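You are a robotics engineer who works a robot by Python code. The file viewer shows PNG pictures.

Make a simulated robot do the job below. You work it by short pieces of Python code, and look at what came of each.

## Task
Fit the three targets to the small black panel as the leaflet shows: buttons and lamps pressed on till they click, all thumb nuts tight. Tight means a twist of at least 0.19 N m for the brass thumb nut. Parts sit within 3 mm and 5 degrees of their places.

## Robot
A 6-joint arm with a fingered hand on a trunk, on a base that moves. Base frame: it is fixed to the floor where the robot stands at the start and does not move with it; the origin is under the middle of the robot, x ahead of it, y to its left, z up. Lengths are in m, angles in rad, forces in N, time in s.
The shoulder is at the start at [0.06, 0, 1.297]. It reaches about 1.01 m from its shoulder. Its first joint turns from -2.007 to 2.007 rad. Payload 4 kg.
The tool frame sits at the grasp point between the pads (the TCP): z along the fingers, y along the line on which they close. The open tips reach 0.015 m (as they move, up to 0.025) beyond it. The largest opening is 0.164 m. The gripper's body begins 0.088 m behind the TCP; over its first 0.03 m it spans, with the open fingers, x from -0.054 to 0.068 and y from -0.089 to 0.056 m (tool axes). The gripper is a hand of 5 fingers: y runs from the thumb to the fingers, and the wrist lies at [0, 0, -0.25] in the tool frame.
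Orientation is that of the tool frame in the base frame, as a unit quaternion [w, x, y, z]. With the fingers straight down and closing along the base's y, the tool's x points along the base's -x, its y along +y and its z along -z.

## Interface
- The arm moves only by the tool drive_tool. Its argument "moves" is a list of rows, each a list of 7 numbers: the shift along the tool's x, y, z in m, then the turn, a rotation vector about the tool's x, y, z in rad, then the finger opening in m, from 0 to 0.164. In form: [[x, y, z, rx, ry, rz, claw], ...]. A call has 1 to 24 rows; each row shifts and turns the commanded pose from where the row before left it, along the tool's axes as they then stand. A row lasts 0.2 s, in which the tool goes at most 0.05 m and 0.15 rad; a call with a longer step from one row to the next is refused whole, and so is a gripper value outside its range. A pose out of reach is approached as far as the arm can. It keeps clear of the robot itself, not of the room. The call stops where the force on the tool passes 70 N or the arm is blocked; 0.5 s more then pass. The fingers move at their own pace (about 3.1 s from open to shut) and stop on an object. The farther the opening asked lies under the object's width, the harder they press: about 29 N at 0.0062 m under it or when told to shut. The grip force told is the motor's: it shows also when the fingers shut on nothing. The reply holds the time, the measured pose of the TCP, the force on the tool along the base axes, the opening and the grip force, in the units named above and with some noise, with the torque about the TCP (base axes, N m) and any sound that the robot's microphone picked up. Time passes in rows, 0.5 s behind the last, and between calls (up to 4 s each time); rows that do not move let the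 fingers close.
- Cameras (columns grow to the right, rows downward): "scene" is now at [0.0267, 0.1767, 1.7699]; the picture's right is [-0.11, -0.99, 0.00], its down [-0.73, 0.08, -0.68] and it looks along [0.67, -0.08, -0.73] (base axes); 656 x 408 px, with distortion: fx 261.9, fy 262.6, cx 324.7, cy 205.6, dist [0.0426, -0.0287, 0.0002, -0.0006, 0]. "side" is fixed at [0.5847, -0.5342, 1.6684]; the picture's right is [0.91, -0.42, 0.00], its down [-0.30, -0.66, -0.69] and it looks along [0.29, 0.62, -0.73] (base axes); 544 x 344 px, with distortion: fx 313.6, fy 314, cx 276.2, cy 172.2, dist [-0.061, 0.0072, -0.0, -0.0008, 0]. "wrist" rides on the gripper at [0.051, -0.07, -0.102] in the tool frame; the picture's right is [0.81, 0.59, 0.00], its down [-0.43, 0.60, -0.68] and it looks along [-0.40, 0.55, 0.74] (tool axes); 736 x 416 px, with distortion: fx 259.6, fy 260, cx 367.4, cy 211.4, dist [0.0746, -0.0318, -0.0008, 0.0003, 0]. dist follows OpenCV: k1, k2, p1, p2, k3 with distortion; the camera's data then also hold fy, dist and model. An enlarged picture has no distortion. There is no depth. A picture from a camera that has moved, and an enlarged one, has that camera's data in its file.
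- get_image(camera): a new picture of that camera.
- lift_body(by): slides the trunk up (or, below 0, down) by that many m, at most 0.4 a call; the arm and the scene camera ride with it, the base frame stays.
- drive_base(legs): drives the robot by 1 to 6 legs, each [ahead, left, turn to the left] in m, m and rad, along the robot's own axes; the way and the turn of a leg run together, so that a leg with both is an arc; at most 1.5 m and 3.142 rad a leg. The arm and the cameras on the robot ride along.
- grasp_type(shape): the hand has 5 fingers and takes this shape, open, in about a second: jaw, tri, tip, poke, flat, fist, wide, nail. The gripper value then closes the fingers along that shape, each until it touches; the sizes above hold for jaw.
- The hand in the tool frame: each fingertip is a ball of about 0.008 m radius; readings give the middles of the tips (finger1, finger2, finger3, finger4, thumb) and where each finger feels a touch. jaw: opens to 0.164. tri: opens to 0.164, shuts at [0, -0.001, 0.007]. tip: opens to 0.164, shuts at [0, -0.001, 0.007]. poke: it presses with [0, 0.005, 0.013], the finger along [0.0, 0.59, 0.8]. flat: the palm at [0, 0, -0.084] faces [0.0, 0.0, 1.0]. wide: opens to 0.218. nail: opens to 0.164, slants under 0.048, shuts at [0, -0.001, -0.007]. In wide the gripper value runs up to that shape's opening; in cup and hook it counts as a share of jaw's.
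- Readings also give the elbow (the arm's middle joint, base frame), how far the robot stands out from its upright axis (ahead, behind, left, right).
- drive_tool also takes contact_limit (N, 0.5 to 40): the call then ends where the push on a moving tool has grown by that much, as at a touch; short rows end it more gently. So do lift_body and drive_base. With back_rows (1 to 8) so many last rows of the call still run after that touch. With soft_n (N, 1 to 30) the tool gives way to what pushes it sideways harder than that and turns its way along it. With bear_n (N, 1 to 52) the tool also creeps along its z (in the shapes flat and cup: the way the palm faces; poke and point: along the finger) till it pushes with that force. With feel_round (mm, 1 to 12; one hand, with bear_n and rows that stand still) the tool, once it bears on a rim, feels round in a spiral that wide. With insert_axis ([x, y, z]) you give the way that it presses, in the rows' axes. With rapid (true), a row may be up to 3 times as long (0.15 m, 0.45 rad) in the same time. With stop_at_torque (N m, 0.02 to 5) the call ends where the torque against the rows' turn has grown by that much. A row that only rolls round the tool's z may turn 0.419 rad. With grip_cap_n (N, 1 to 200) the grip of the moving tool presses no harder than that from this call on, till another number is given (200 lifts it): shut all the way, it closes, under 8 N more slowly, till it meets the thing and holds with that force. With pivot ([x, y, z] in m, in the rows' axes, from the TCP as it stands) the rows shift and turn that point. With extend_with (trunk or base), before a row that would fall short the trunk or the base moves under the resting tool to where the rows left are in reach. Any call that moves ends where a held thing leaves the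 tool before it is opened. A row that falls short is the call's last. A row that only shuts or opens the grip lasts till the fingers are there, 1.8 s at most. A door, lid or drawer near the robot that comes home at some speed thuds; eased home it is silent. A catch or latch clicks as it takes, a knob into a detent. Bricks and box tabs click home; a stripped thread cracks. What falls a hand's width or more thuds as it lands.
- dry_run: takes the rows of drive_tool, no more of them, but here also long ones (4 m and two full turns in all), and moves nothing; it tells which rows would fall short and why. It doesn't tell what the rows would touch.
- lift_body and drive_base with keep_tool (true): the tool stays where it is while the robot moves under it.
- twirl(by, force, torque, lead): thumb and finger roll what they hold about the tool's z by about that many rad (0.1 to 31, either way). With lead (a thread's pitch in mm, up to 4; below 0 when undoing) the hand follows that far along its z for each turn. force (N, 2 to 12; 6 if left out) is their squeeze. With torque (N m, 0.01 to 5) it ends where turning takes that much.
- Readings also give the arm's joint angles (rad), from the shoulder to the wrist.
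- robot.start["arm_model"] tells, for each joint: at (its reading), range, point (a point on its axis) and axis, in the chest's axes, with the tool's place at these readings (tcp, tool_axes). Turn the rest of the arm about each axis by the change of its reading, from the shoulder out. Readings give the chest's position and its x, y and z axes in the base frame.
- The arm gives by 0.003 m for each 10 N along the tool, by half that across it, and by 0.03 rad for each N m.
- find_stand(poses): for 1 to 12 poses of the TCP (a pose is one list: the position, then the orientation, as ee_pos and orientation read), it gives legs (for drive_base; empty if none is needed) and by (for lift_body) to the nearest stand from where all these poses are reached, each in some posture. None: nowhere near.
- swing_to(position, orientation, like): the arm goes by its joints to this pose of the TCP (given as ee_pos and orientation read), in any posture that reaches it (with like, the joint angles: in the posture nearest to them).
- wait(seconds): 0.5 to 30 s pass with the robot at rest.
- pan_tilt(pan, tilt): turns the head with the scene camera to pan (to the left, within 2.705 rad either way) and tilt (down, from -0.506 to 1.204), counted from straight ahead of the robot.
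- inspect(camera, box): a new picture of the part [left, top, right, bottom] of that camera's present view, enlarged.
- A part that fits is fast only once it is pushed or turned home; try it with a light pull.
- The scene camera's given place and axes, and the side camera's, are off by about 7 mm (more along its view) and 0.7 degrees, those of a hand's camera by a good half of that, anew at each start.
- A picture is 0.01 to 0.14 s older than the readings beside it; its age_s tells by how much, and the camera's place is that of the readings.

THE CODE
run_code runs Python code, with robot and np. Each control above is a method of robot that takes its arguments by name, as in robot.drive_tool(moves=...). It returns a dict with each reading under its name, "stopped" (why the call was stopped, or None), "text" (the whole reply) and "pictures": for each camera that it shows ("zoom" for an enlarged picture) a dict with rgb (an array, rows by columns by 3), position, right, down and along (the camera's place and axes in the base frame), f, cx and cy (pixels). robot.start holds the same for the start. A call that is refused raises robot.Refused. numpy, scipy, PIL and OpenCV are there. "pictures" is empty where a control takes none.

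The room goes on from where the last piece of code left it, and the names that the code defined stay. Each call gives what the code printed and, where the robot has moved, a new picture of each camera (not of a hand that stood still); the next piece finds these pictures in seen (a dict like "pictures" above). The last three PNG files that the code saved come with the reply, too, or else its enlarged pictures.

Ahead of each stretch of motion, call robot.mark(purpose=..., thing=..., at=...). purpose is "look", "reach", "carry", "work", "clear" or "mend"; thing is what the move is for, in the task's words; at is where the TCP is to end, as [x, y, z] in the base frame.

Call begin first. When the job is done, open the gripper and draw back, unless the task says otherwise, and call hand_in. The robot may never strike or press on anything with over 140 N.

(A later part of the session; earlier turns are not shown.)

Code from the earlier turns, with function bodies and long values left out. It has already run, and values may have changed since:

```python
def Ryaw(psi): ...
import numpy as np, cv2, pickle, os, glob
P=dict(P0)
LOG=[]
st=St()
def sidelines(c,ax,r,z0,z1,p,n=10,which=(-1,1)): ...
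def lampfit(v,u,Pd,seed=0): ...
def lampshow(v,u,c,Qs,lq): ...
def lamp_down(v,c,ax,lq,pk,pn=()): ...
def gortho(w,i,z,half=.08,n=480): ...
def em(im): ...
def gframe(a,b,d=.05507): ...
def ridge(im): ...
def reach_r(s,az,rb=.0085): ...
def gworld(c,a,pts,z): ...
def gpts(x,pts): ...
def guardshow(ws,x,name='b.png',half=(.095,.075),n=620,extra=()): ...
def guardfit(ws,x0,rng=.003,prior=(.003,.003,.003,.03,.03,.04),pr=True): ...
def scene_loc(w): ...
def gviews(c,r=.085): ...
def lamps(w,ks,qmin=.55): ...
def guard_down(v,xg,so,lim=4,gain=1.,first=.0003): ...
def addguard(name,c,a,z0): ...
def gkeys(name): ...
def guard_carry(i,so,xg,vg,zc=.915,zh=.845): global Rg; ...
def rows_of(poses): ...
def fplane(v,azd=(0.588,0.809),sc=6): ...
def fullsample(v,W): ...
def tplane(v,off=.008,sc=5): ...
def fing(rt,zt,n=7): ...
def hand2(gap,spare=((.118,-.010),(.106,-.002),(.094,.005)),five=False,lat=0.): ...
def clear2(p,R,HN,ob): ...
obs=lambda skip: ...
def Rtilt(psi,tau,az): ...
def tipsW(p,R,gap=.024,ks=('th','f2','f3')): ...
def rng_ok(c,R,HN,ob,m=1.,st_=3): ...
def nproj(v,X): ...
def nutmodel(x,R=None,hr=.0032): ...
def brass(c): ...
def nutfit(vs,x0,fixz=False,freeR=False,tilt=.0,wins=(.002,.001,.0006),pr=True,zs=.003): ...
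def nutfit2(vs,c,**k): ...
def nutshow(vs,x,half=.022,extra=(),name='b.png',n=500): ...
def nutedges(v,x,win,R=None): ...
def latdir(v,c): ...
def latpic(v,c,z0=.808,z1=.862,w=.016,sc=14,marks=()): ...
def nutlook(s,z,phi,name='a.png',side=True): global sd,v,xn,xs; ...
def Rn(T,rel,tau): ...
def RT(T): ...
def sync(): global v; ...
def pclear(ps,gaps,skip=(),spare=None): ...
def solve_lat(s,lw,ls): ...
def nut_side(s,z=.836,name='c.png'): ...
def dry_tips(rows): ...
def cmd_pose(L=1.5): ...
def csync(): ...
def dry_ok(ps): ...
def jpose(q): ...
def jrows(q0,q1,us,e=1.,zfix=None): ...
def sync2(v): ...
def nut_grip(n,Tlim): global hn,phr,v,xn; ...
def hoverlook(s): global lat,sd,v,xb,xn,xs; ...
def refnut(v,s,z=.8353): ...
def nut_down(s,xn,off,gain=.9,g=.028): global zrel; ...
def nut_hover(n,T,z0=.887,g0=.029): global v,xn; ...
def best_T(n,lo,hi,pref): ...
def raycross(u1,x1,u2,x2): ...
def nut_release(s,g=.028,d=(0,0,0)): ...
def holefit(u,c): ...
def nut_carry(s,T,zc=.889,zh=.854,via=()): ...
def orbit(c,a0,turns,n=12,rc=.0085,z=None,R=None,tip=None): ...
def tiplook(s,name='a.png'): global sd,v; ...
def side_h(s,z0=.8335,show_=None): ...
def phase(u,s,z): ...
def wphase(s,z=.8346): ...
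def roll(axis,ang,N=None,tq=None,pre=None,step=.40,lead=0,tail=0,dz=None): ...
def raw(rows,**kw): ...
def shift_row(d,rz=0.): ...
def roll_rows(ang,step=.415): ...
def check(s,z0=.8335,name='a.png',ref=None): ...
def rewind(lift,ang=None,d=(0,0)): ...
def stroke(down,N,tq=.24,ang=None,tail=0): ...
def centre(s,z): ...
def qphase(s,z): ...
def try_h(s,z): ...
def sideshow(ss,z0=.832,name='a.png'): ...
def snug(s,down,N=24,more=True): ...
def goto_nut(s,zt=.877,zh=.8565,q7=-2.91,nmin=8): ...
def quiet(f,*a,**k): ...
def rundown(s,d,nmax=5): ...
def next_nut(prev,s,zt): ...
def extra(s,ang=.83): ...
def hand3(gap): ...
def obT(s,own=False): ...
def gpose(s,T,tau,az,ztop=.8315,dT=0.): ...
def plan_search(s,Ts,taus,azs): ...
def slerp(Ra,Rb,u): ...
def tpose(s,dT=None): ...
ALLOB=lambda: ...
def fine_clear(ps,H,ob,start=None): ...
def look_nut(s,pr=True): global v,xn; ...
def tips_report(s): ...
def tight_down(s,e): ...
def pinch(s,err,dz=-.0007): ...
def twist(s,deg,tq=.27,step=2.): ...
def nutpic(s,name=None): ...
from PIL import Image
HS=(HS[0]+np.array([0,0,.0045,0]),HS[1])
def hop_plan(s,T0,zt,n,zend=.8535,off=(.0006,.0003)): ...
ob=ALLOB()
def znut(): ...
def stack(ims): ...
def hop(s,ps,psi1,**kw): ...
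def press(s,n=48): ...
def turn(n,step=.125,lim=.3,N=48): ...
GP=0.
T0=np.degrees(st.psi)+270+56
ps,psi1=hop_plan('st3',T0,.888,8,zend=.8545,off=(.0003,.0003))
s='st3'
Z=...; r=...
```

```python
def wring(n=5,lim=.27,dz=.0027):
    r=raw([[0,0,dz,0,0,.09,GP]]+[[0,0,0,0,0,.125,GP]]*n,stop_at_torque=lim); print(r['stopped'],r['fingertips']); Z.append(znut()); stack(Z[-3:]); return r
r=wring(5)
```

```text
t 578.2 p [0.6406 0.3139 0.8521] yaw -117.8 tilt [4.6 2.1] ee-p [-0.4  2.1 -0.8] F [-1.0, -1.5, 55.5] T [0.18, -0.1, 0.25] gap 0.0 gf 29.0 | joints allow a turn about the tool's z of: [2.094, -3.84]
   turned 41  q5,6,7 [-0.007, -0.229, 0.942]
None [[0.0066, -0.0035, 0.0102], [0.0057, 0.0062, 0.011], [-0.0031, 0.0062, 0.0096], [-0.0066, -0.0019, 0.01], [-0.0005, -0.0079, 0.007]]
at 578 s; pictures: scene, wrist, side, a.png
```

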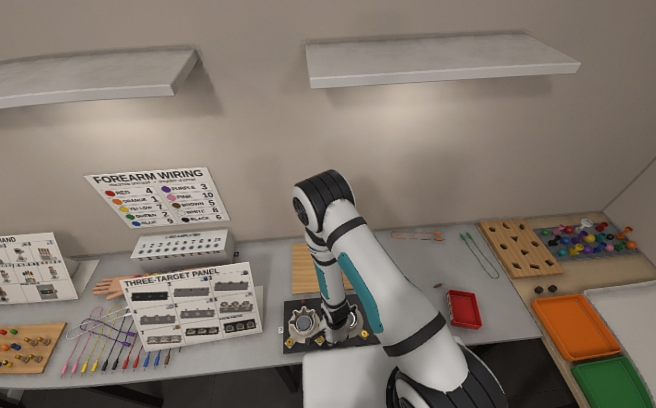

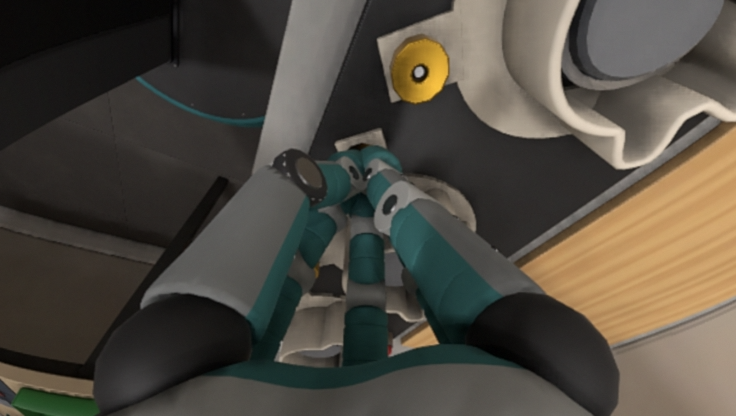

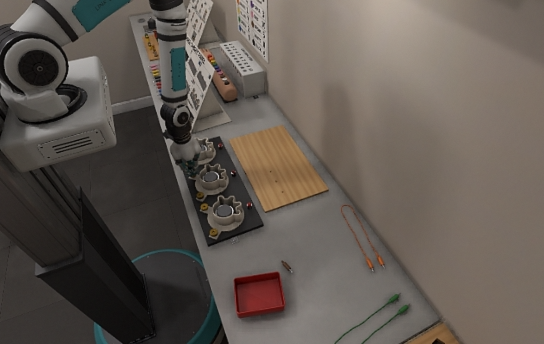

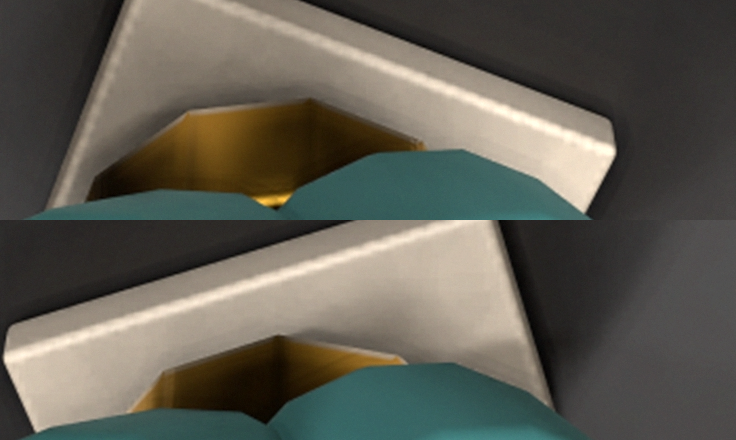

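```python
r=wring(1,lim=.12,dz=.0016)
```

```text
t 578.9 p [0.6397 0.3155 0.8523] yaw -130.1 tilt [7.3 3.3] ee-p [-1.1 -0.  -1. ] F [-1.5, 0.5, 61.0] T [0.21, -0.19, 0.31] gap 0.0 gf 28.7 | joints allow a turn about the tool's z of: [1.745, -4.189]
   turned 12  q5,6,7 [-0.007, -0.234, 1.155]
None [[0.0066, -0.0035, 0.0102], [0.0072, 0.0062, 0.0104], [-0.0021, 0.0072, 0.0098], [-0.0066, -0.0019, 0.01], [-0.0005, -0.0079, 0.007]]
at 579 s; pictures: scene, wrist, side, a.png
```

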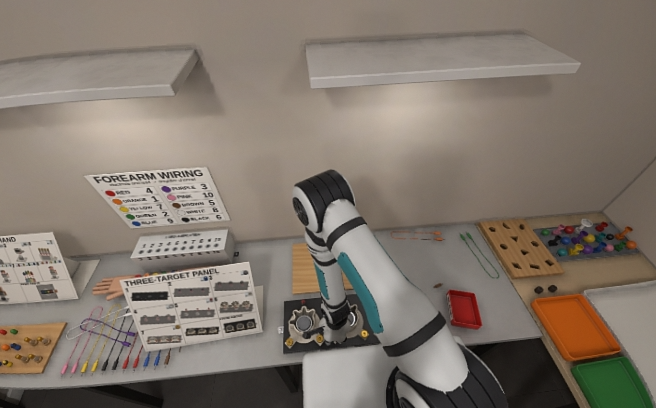

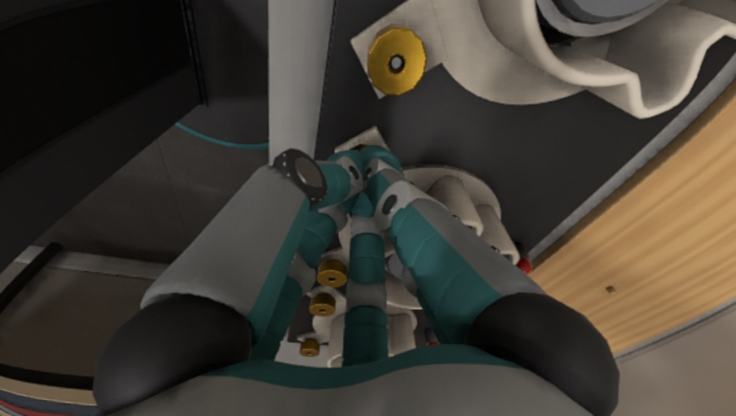

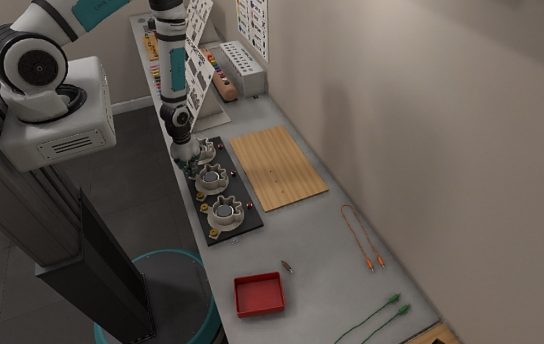

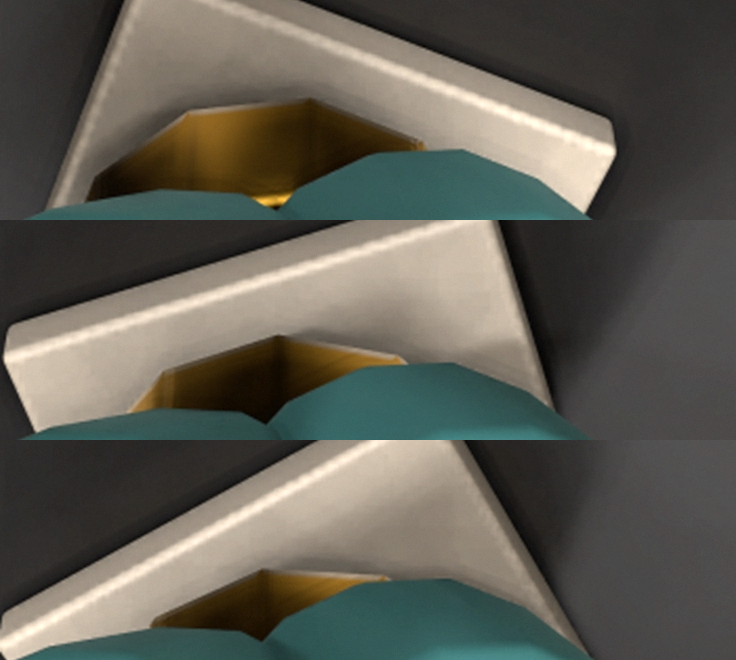

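```python
hop_plan.a=.05; hop_plan.b=.8; hop_plan.c=.6
csync(); T0=np.degrees(st.psi)+270+37
ps,psi1=hop_plan('st2',T0,.866,5,zend=.8545,off=(.0002,-.0007))
print([c for c in fine_clear(ps,HS,ob,start=(np.r_[st.cp[:2],.853],st.cR,0))]); print(np.round(rows_of(ps),3)); assert dry_ok(ps)
s='st2'; r=hop(s,ps,psi1)
ft=np.array(r['fingertips'])
if not r['stopped'] and abs(r['force'][2])<8 and np.linalg.norm(np.array(r['ee_pos'])-ps[-1][0])<.003 and r['grasp_force']>26 and ft[2,0]<-.002 and ft[1,0]<.0075:
    r=press(s,50); Z=[znut()]
```

```text
[(np.float64(3.4), 'th', 'in_st3'), (np.float64(9.4), 'th', 'in_st3'), (np.float64(14.8), 'f3', 'in_st3'), (np.float64(14.8), 'f1', 'in_st2'), (np.float64(9.0), 'th', 'in_st2'), (np.float64(3.3), 'th', 'in_st2')]
[[ 0.     0.    -0.026  0.     0.    -0.     0.   ]
 [ 0.004 -0.004 -0.008  0.     0.    -0.144  0.   ]
 [ 0.016 -0.01   0.     0.     0.    -0.144  0.   ]
 [ 0.018 -0.008  0.     0.     0.    -0.144  0.   ]
 [ 0.009 -0.002  0.006  0.     0.    -0.144  0.   ]
 [ 0.     0.     0.006  0.     0.    -0.072  0.   ]]
t 580.5 p [0.6423 0.3684 0.8539] yaw -93.6 tilt [-1.3  2.1] ee-p [ 0.2 -0.2  1.2] F [0.6, 0.7, -0.6] T [-0.01, -0.01, 0.0] gap 0.0 gf 29.0 | joints allow a turn about the tool's z of: [2.269, -3.665]
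  cp [0.6417 0.3683 0.8549] [-0.016, -0.155, 0.677] [[0.0071, -0.0029, 0.0108], [0.0057, 0.0053, 0.0112], [-0.0032, 0.006, 0.0094], [-0.0066, -0.0019, 0.01], [-0.0005, -0.0079, 0.007]] None
t 581.6 p [0.6408 0.3674 0.8518] yaw -93.6 tilt [2.  8.7] ee-p [1.2 1.4 0.4] F [-1.9, -0.7, 48.0] T [0.21, 0.04, 0.05] gap 0.0 gf 29.1 | mean force: [-1.87, -0.4, 29.81] ; joints allow a turn about the tool's z of: [2.269, -3.665]
   turned 0  q5,6,7 [-0.049, -0.159, 0.707]
[[0.0071, -0.0029, 0.0108], [0.0057, 0.0053, 0.0112], [-0.0032, 0.006, 0.0094], [-0.0066, -0.0019, 0.01], [-0.0005, -0.0079, 0.007]]
at 582 s; pictures: scene, wrist, side, 2352_zoom.png
```

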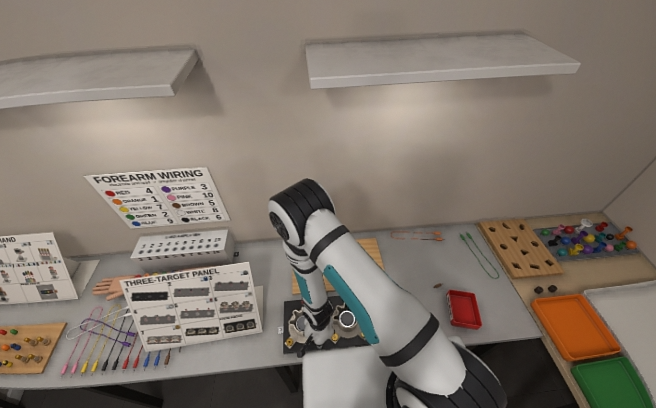

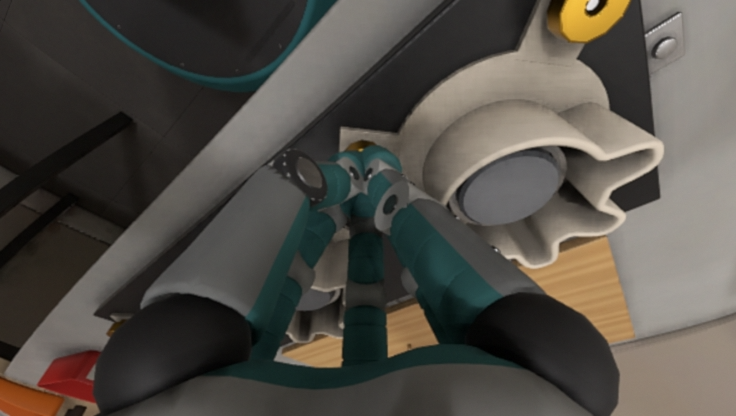

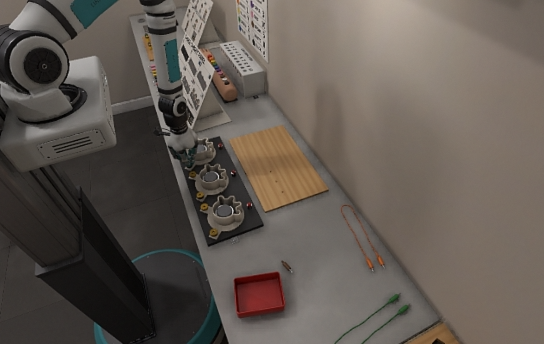

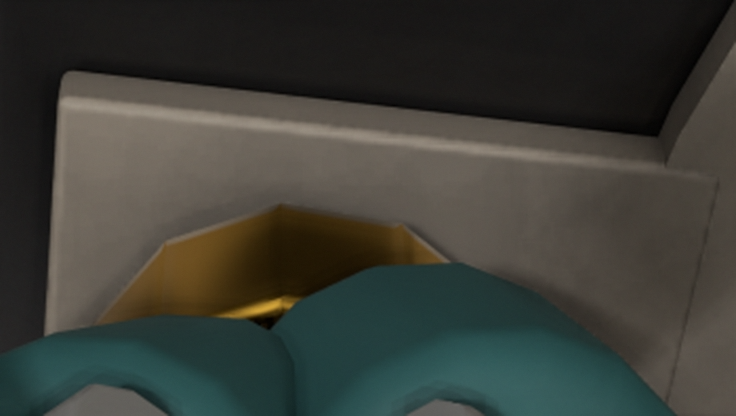

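```python
r=wring(6,lim=.26,dz=.004)
```

```text
t 583.2 p [0.6439 0.3702 0.852 ] yaw -116.1 tilt [ 2.3 11.5] ee-p [ 0.5 -0.9 -0. ] F [-1.6, 2.5, 3.2] T [0.02, 0.04, 0.04] gap 0.0 gf 29.0 | joints allow a turn about the tool's z of: [1.92, -4.014] ; stopped in row 4: the torque grew by the amount asked; the commanded pose is now the measured one
   turned 22  q5,6,7 [-0.058, -0.166, 1.105]
stopped in row 4: the torque grew by the amount asked; the commanded pose is now the measured one [[0.0071, -0.0029, 0.0108], [0.0057, 0.0053, 0.0112], [-0.0032, 0.006, 0.0094], [-0.0066, -0.0019, 0.01], [-0.0005, -0.0079, 0.007]]
at 583 s; pictures: scene, wrist, side, a.png
```

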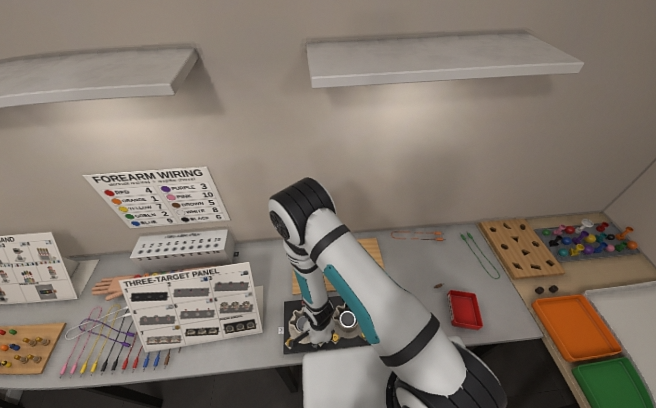

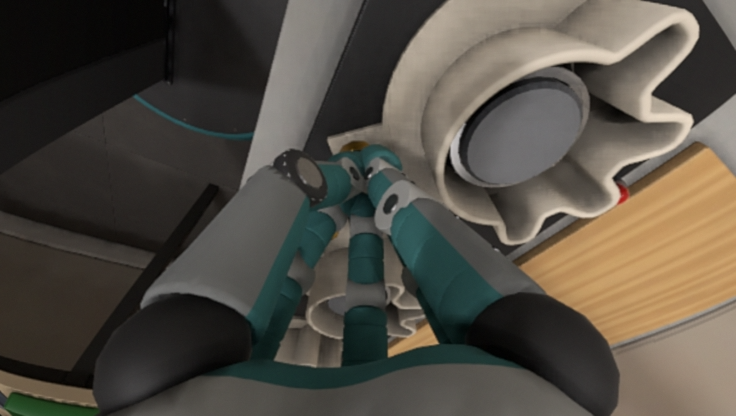

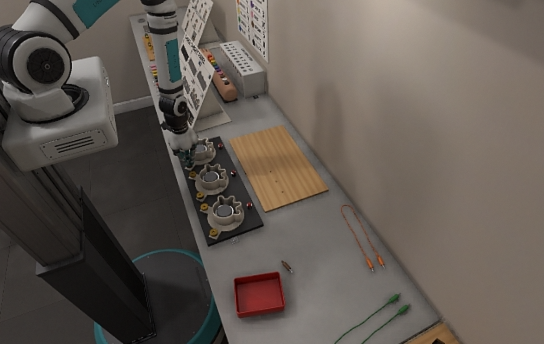

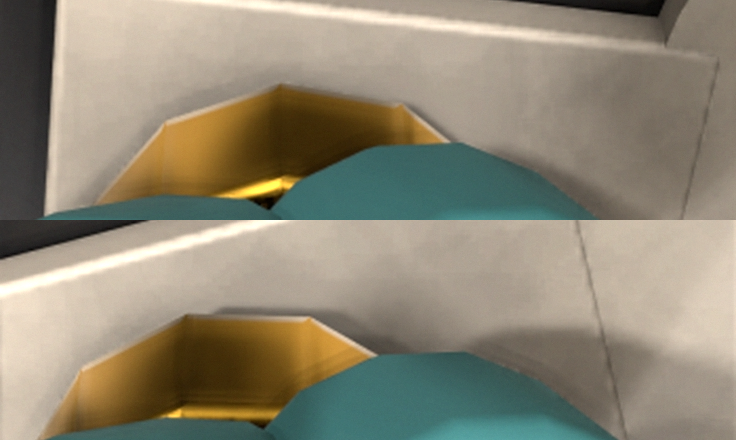

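```python
csync(); print(st.cp, st.cR[:,2])
robot.mark(purpose='work',thing='thumb nut',at=[*map(float,P[s][:2]),.851])
ps=[(np.r_[st.cp[:2]*.5+.5*(P[s][:2]+np.array([0,-.0004])),.8555],Ryaw(st.psi),GP),(np.r_[P[s][:2]+np.array([0,-.0004]),.854],Ryaw(st.psi),GP)]
assert dry_ok(ps)
r=raw(rows_of(ps)); print(r['fingertips'])
r=press(s,50); Z=[znut()]
r=wring(2,lim=.36,dz=.004)
```

```text
[0.643  0.3685 0.8509] [ 0.0041  0.0115 -0.9999]
t 584.1 p [0.6427 0.3695 0.8547] yaw -116.2 tilt [2.8 1.8] ee-p [-2.5 -0.8 -0.5] F [-0.5, 0.4, -0.2] T [0.0, 0.02, 0.01] gap 0.0 gf 29.3 | joints allow a turn about the tool's z of: [1.92, -4.014]
   turned 0  q5,6,7 [-0.014, -0.157, 1.07]
[[0.0071, -0.0029, 0.0108], [0.0057, 0.0053, 0.0112], [-0.0032, 0.006, 0.0094], [-0.0066, -0.0019, 0.01], [-0.0001, -0.0049, 0.0071]]
t 585.2 p [0.6399 0.3693 0.8526] yaw -116.1 tilt [ 5.5 10. ] ee-p [ 0.5  0.1 -0.7] F [-0.7, -0.5, 48.6] T [0.19, 0.0, 0.0] gap 0.0 gf 28.5 | mean force: [-1.07, -0.67, 30.53] ; joints allow a turn about the tool's z of: [1.92, -4.014]
   turned 0  q5,6,7 [-0.035, -0.168, 1.087]
[[0.0071, -0.0029, 0.0108], [0.0057, 0.0053, 0.0112], [-0.0032, 0.006, 0.0094], [-0.0066, -0.0019, 0.01], [-0.0001, -0.0049, 0.0071]]
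t 586.4 p [0.6392 0.37   0.8522] yaw -134.9 tilt [13.6 11.8] ee-p [-1.1  0.7  0.2] F [-4.7, 3.0, 59.8] T [0.46, -0.26, 0.23] gap 0.0 gf 29.1 | joints allow a turn about the tool's z of: [1.571, -4.363]
   turned 19  q5,6,7 [-0.028, -0.178, 1.415]
None [[0.0071, -0.0045, 0.0099], [0.0076, 0.0064, 0.0105], [-0.0011, 0.0068, 0.0096], [-0.0071, -0.001, 0.0104], [-0.0001, -0.0049, 0.0071]]
at 586 s; pictures: scene, wrist, side, a.png
```

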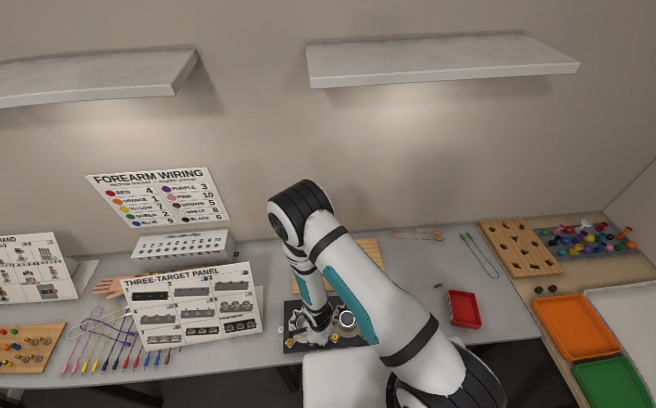

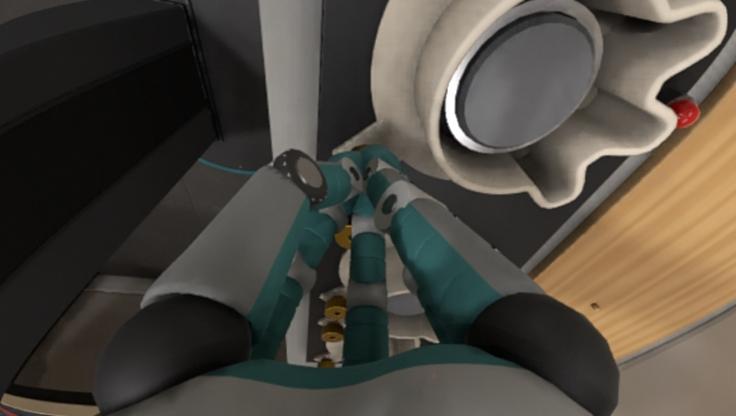

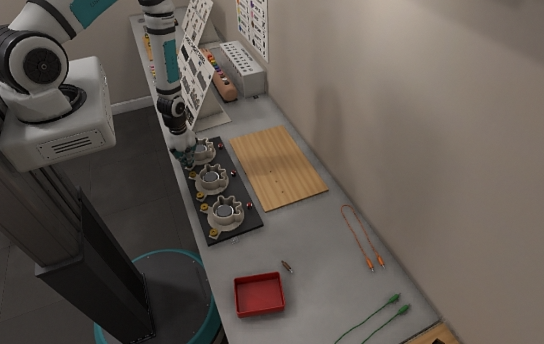

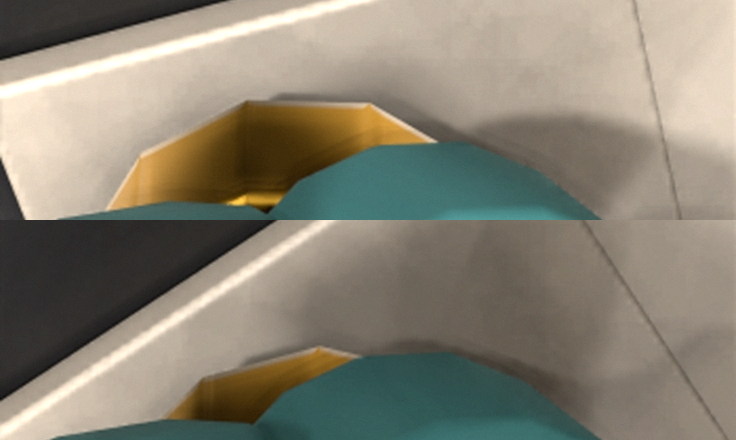

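```python
hop_plan.a=.1; hop_plan.b=.85; hop_plan.c=.7
csync(); T0=np.degrees(st.psi)+270+66
ps,psi1=hop_plan('st1',T0,.888,9,zend=.856,off=(0,0))
ps=[(p_,R_,.02 if i in(1,2,3) else 0.) for i,(p_,R_,g_) in enumerate(ps)]
print(T0,[c[0] for c in fine_clear(ps,HS,ob,start=(np.r_[st.cp[:2],.853],st.cR,0))])
print([c[0] for c in fine_clear(ps,hand2(.028,five=True),ob,start=(np.r_[st.cp[:2],.853],st.cR,0))])
print([c for c in fine_clear(ps,hand2(.009,five=True),ob,start=(np.r_[st.cp[:2],.853],st.cR,0))][-3:])
print(np.round(rows_of(ps),3)); print(dry_ok(ps))
```

```text
200.4597955708252 [np.float64(3.4), np.float64(12.3), np.float64(22.5), np.float64(16.4), np.float64(12.8), np.float64(12.9), np.float64(14.8), np.float64(19.2), np.float64(16.7), np.float64(4.8)]
[np.float64(1.3), np.float64(6.7), np.float64(15.6), np.float64(16.0), np.float64(16.0), np.float64(16.0), np.float64(16.0), np.float64(13.7), np.float64(10.8), np.float64(5.6)]
[(np.float64(19.3), 'f3', 'igd1'), (np.float64(16.9), 'f3', 'igd1'), (np.float64(9.3), 'th', 'in_st1')]
[[ 0.     0.    -0.026  0.     0.    -0.     0.   ]
 [ 0.    -0.    -0.017  0.     0.    -0.142  0.02 ]
 [ 0.006 -0.005 -0.013  0.     0.    -0.142  0.02 ]
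 [ 0.016 -0.008  0.     0.     0.    -0.142  0.02 ]
 [ 0.022 -0.008  0.     0.     0.    -0.142  0.   ]
 [ 0.024 -0.005  0.     0.     0.    -0.142  0.   ]
 [ 0.021 -0.001  0.     0.     0.    -0.142  0.   ]
 [ 0.014  0.001  0.008  0.     0.    -0.142  0.   ]
 [ 0.003  0.001  0.012  0.     0.    -0.142  0.   ]
 [ 0.     0.     0.012  0.     0.    -0.014  0.   ]]
True
at 586 s; pictures: scene, wrist, side
```

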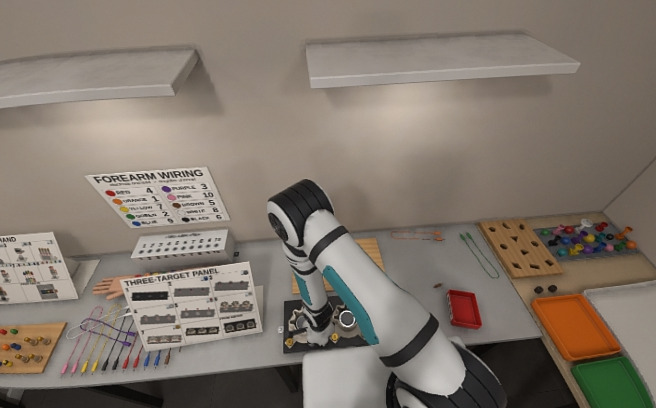

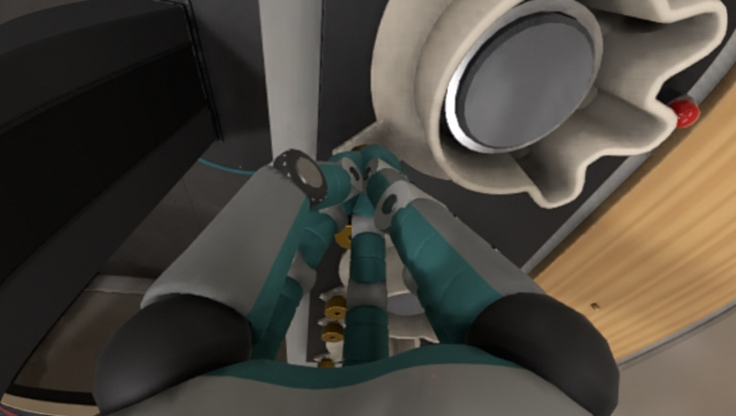

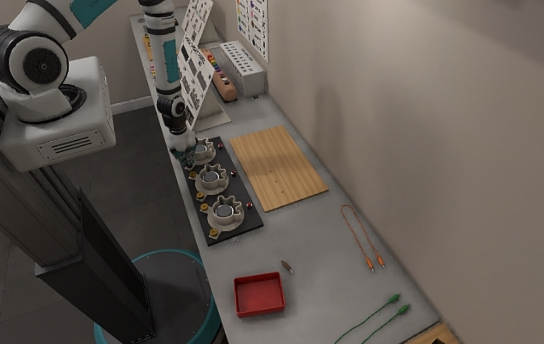

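```python
ps=[(p_,R_,.022 if i in(2,3,4) else 0.) for i,(p_,R_,g_) in enumerate(ps)]
s='st1'; r=hop(s,ps,psi1); print(r['grasp_force'])
```

```text
t 588.8 p [0.643  0.4784 0.8564] yaw -69.4 tilt [ 1.7 -3.6] ee-p [-0.9 -1.2 -0.6] F [0.7, 0.2, -0.6] T [0.0, 0.0, 0.01] gap 0.0 gf 29.2 | joints allow a turn about the tool's z of: [2.967, -3.84]
  cp [0.6422 0.4786 0.8557] [-0.089, 0.03, 0.567] [[0.0071, -0.0045, 0.0099], [0.0026, 0.0036, 0.0099], [-0.0063, 0.0071, 0.0104], [-0.0058, -0.0031, 0.0112], [0.0, -0.0085, 0.0081]] None
29.2
at 589 s; pictures: scene, wrist, side
```

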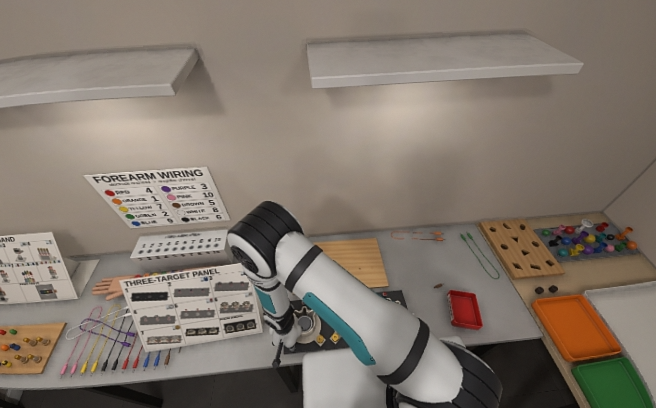

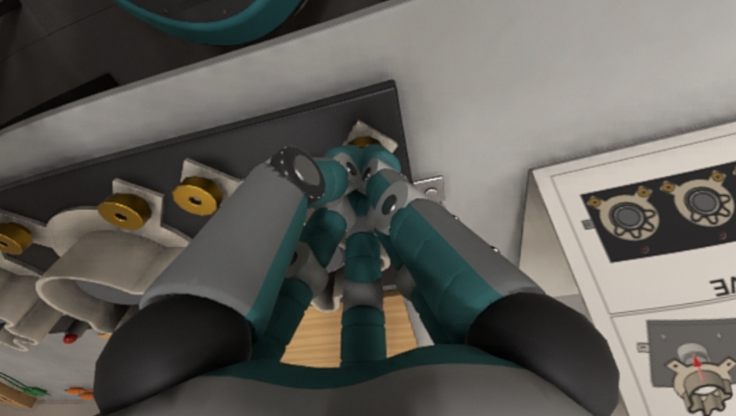

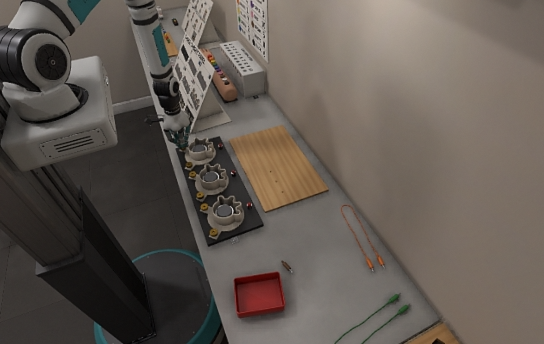

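```python
print(robot.dry_run(moves=[[0,0,.006,0,0,0,0.]]*4+[[0,0,0,0,0,.125,0.]]*6)['text'][:300])
r=press(s,50); Z=[znut()]
if r['force'][2]>42 and r['grasp_force']>24: r=wring(4,lim=.34,dz=.0035)
```

```text
every row is in reach
fingertips at the last pose, as now bent (base frame): [[0.642, 0.487, 0.821], [0.647, 0.48, 0.822], [0.646, 0.471, 0.821], [0.637, 0.474, 0.821], [0.634, 0.482, 0.824]]
t 589.9 p [0.6437 0.4785 0.852 ] yaw -69.5 tilt [ 6.2 -0.5] ee-p [-1.9 -0.  -0.7] F [-1.5, -2.4, 51.7] T [0.08, 0.21, 0.02] gap 0.0 gf 29.1 | mean force: [-0.72, -1.12, 26.33] ; joints allow a turn about the tool's z of: [4.014, -5.061]
   turned -0  q5,6,7 [-0.126, 0.024, 0.606]
[[0.0067, -0.003, 0.0097], [0.0031, 0.0061, 0.0101], [-0.0062, 0.0067, 0.0107], [-0.0064, -0.0022, 0.0098], [0.0, -0.0085, 0.0081]]
t 591.4 p [0.6424 0.478  0.8506] yaw -102.9 tilt [6.1 9.6] ee-p [-1.2  1.5  1.1] F [-3.5, -6.1, 57.7] T [0.02, -0.01, 0.29] gap 0.0 gf 28.8 | joints allow a turn about the tool's z of: [3.491, -5.76]
   turned 34  q5,6,7 [0.141, 0.016, 0.918]
None [[0.0067, -0.003, 0.0097], [0.0045, 0.0049, 0.0096], [-0.0054, 0.008, 0.011], [-0.0064, -0.0022, 0.0098], [0.0, -0.0085, 0.0081]]
at 591 s; pictures: scene, wrist, side, a.png
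```

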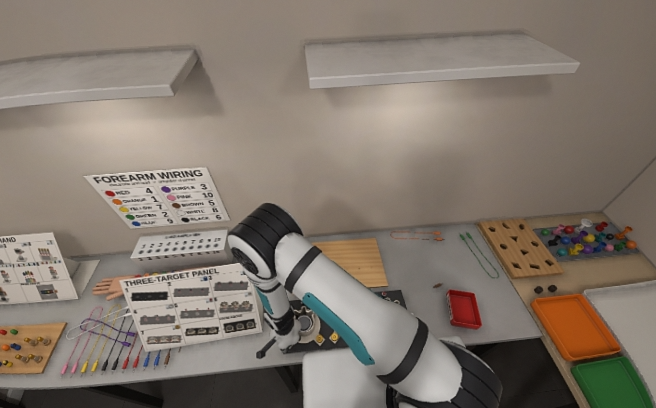

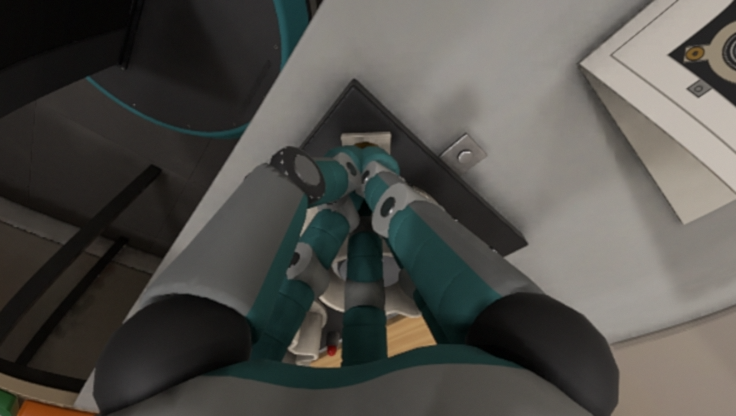

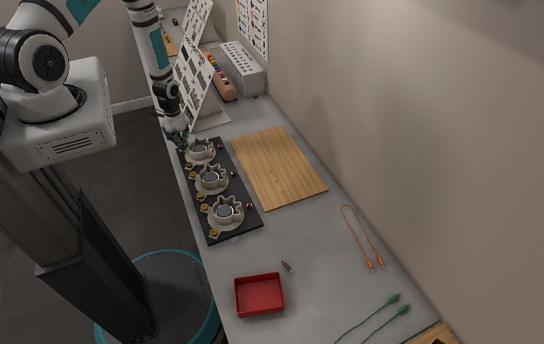

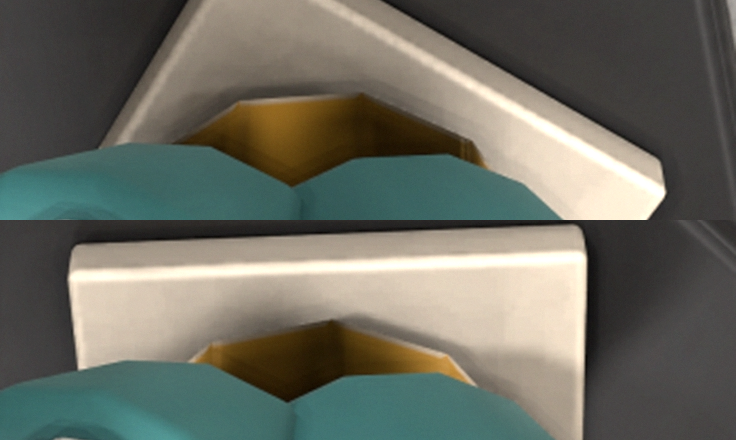

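```python
csync(); p0=st.cp.copy(); Rk=Ryaw(st.psi)
ps=[(np.r_[p0[:2],.858],Rk,0.),(np.r_[p0[:2],.89],Rk,0.),(np.r_[p0[0]-.002,p0[1],.93],Rk,.164),(np.r_[p0[0]-.008,p0[1]+.002,.97],Rk,.164),(np.r_[p0[0]-.016,p0[1]+.006,1.005],Rk,.164),(np.r_[p0[0]-.022,p0[1]+.009,1.03],Rk,.164),(np.r_[p0[0]-.024,p0[1]+.01,1.04],Rk,.164)]
assert dry_ok(ps)
robot.mark(purpose='clear',thing='thumb nut',at=[float(x) for x in ps[-1][0]])
r=raw(rows_of(ps)+[[0,0,0,0,0,0,.164]]); print(r['text'])
```

```text
t 593.2 p [0.6198 0.4888 1.0405] yaw -103.3 tilt [ 2.2 -2.8] ee-p [-0.5  0.1 -0.1] F [0.1, -0.1, 0.0] T [0.01, -0.04, 0.0] gap 0.1632 gf 0.0 | joints allow a turn about the tool's z of: [1.92, -4.189]
   turned -0  q5,6,7 [-0.007, 0.286, 1.138]
clock: 593.2
ee_pos: [0.6193, 0.4889, 1.0404]
orientation: [0.002, 0.784, 0.62, 0.0]
force: [0.1, -0.1, 0.0]
torque: [0.01, -0.04, 0.0]
finger_gap: 0.1632
grasp_force: 0.0
shape: jaw
fingertips: [[0.0843, -0.0282, 0.0073], [0.0525, 0.0729, 0.0073], [-0.053, 0.0733, 0.0065], [-0.0853, -0.0279, 0.0069], [-0.0003, -0.091, 0.0057]]
joint angles: [-0.904, 0.585, 0.0, 2.269, -0.007, 0.286, 1.138]
elbow: [0.5265, 0.3689, 1.6676]
joints allow a turn about the tool's z of: [1.92, -4.189]
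trunk travel left (down, up): [-0.924, 0.066]
robot x, y, heading: [0.3217, 0.1919, -0.003]
stands out: [0.39, 0.325, 0.4, 0.321]
chest position: [0.3229, 0.1927, 1.3944]
chest axes: [[1.0, -0.0045, -0.0006], [0.0045, 1.0, -0.0021], [0.0006, 0.0021, 1.0]]
head pan, tilt: [-0.112, 0.824]
at 593 s; pictures: scene, wrist, side
```

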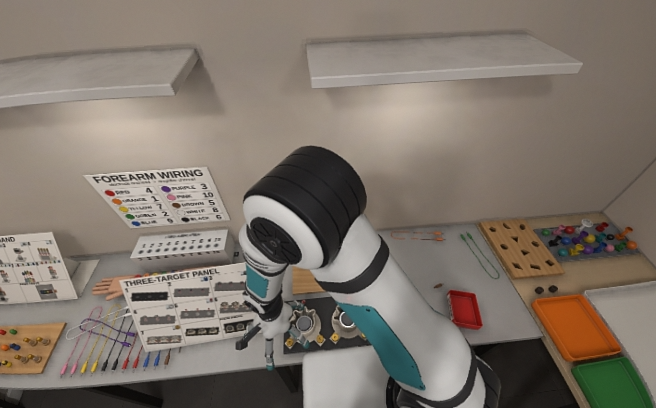

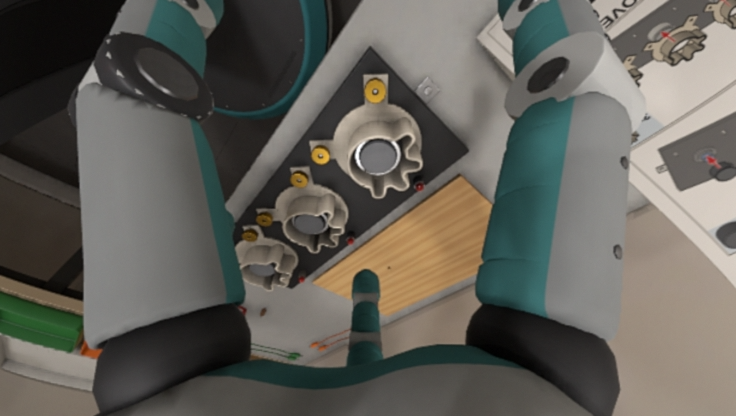

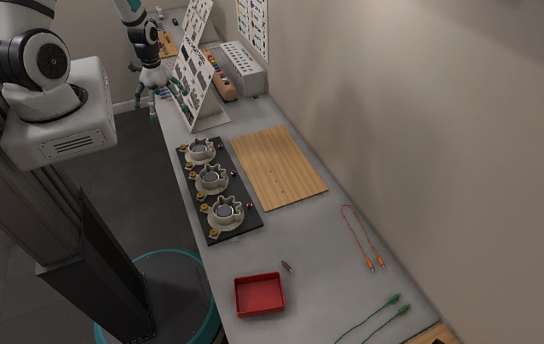

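```python
a=robot.inspect(camera='wrist',box=[225,60,465,200])['pictures']['zoom']['rgb']
b=robot.inspect(camera='wrist',box=[200,165,440,305])['pictures']['zoom']['rgb']
Image.fromarray(np.concatenate([a,b],0)).save('a.png')
c=robot.inspect(camera='side',box=[160,130,280,195])['pictures']['zoom']['rgb']
d=robot.inspect(camera='side',box=[165,185,285,250])['pictures']['zoom']['rgb']
Image.fromarray(np.clip(np.concatenate([c,d],0)*1.3,0,255).astype('uint8')).resize((c.shape[1]*3//2,(c.shape[0]+d.shape[0])*3//2),Image.LANCZOS).save('b.png')
e=robot.inspect(camera='scene',box=[115,260,275,355])['pictures']['zoom']['rgb']
Image.fromarray(e).resize((e.shape[1]*3//2,e.shape[0]*3//2),Image.LANCZOS).save('c.png')
for k in ['st1','st2','st3','st4','st5','st6']:
    try: side_h(k,.832)
    except Exception as ex: print(k,'n/a',ex)
```

```text
st1 top z 0.8317 lat -0.01 n 46
st2 top z 0.8321 lat -0.13 n 48
st3 top z 0.8320 lat 0.02 n 47
st4 top z 0.8322 lat -0.05 n 48
st5 top z 0.8322 lat 0.01 n 44
st6 top z 0.8319 lat -0.04 n 46
at 593 s; pictures: a.png, b.png, c.png
```

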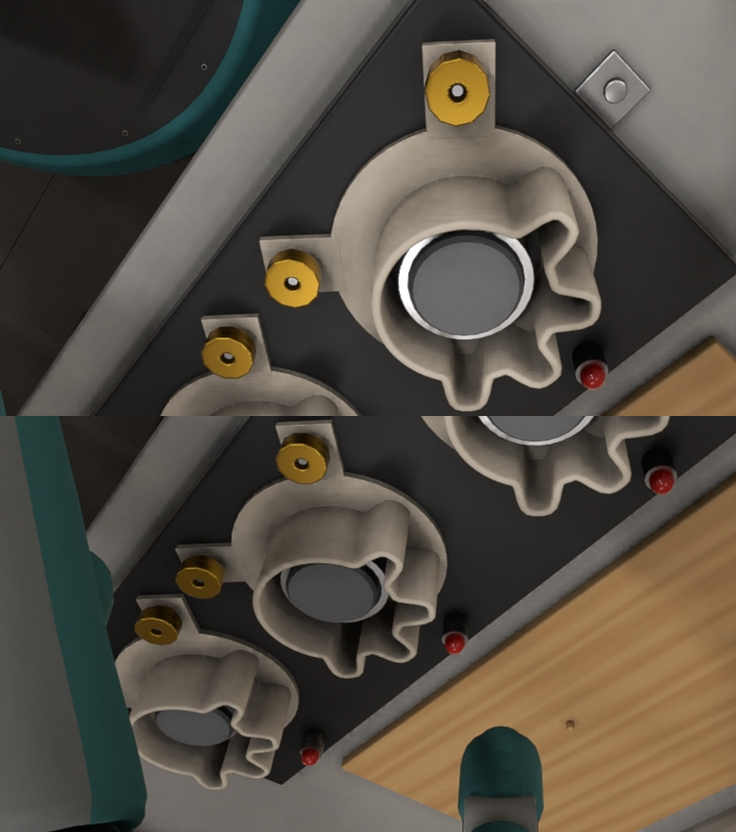

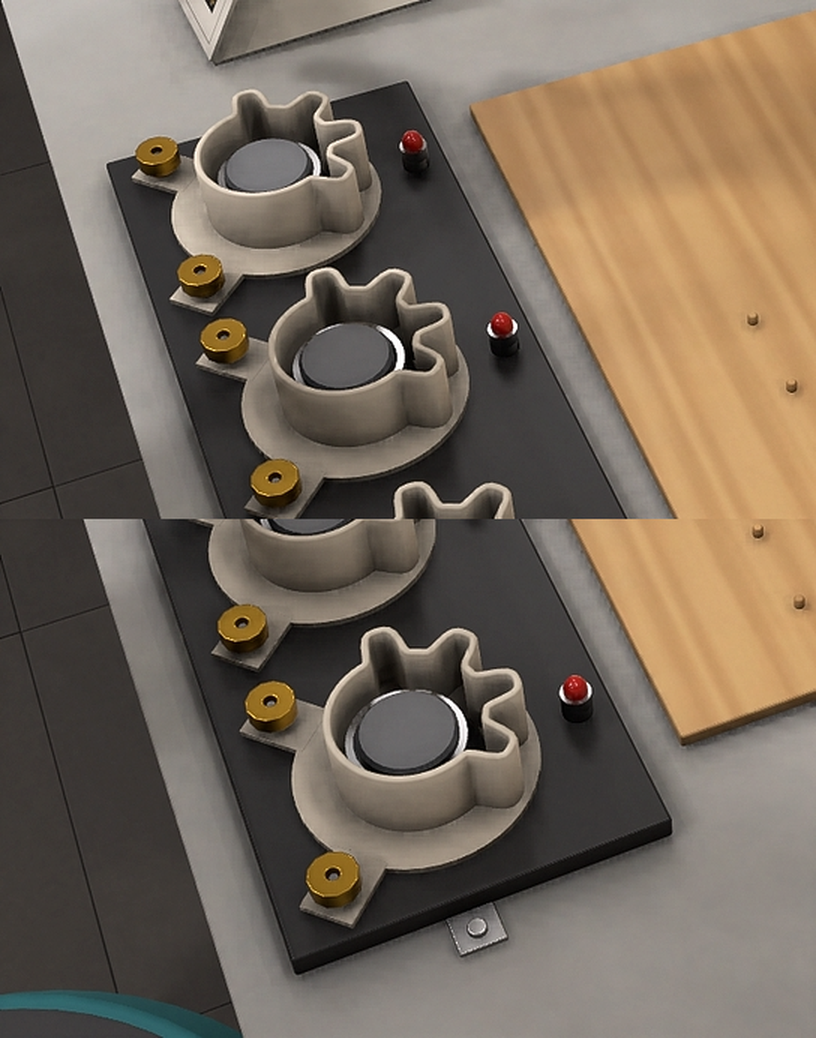

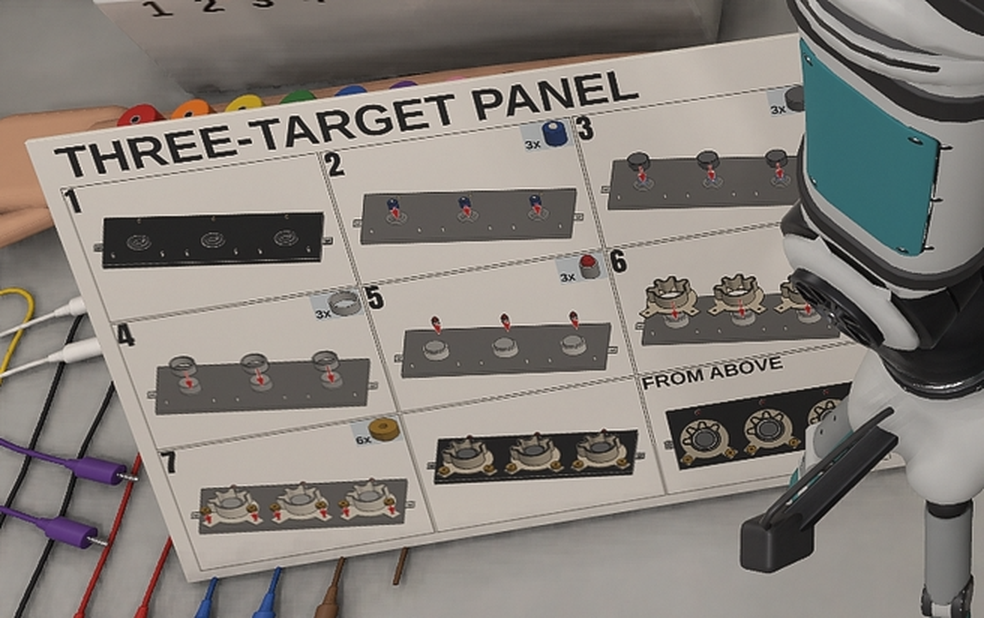

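```python
import re
print(len(LOG), type(LOG[0]))
for q in LOG:
    t=q.get('text','') if isinstance(q,dict) else str(q)
    m=[l for l in t.split('\n') if re.search('click|crack|thud|sound|heard',l,re.I)]
    if m: print(q.get('clock') if isinstance(q,dict) else '', q.get('ee_pos') if isinstance(q,dict) else '', [x[:140] for x in m])
```

```text
247 <class 'tuple'>
  ['({\'stopped\': None, \'text\': "clock: 47.5\\nee_pos: [0.6941, 0.4245, 0.8389]\\norientation: [0.004, 0.171, 0.985, 0.0]\\nforce: [-0.5, -3.1, 23.4']
  ['({\'stopped\': None, \'text\': "clock: 65.8\\nee_pos: [0.6934, 0.2598, 0.8448]\\norientation: [0.0, 0.958, 0.286, 0.001]\\nforce: [0.7, 0.5, 24.1]\\']
  ['({\'stopped\': None, \'text\': "clock: 81.0\\nee_pos: [0.6913, 0.092, 0.8383]\\norientation: [0.0, 0.754, 0.657, 0.0]\\nforce: [-1.5, -1.5, 18.8]\\n']
  ['({\'stopped\': "stopped in row 8: the force on the tool changed by as much as was asked; the commanded pose now lies on the row\'s line, as far']
  ['({\'stopped\': "stopped in row 9: the force on the tool changed by as much as was asked; the commanded pose now lies on the row\'s line, as far']
  ['({\'stopped\': "stopped in row 9: the force on the tool changed by as much as was asked; the commanded pose now lies on the row\'s line, as far']
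at 593 s; pictures: none, as the robot has not moved
```

```python
for q in LOG:
    t=q[0].get('text','')
    m=[l for l in t.split('\n') if re.search('click|crack|thud|sound|heard',l,re.I)]
    if m: print(q[0].get('clock'), q[0].get('ee_pos'), m)
```

```text
47.5 [0.6941, 0.4245, 0.8389] ['heard: snap']
65.8 [0.6934, 0.2598, 0.8448] ['heard: snap']
81.0 [0.6913, 0.092, 0.8383] ['heard: snap']
131.0 [0.7821, 0.4216, 0.83] ['heard: snap']
143.2 [0.7802, 0.2547, 0.8308] ['heard: snap']
155.9 [0.7766, 0.0908, 0.8316] ['heard: snap']
at 593 s; pictures: none, as the robot has not moved
```

Request:
hand_in()

```text
Handed in.
```

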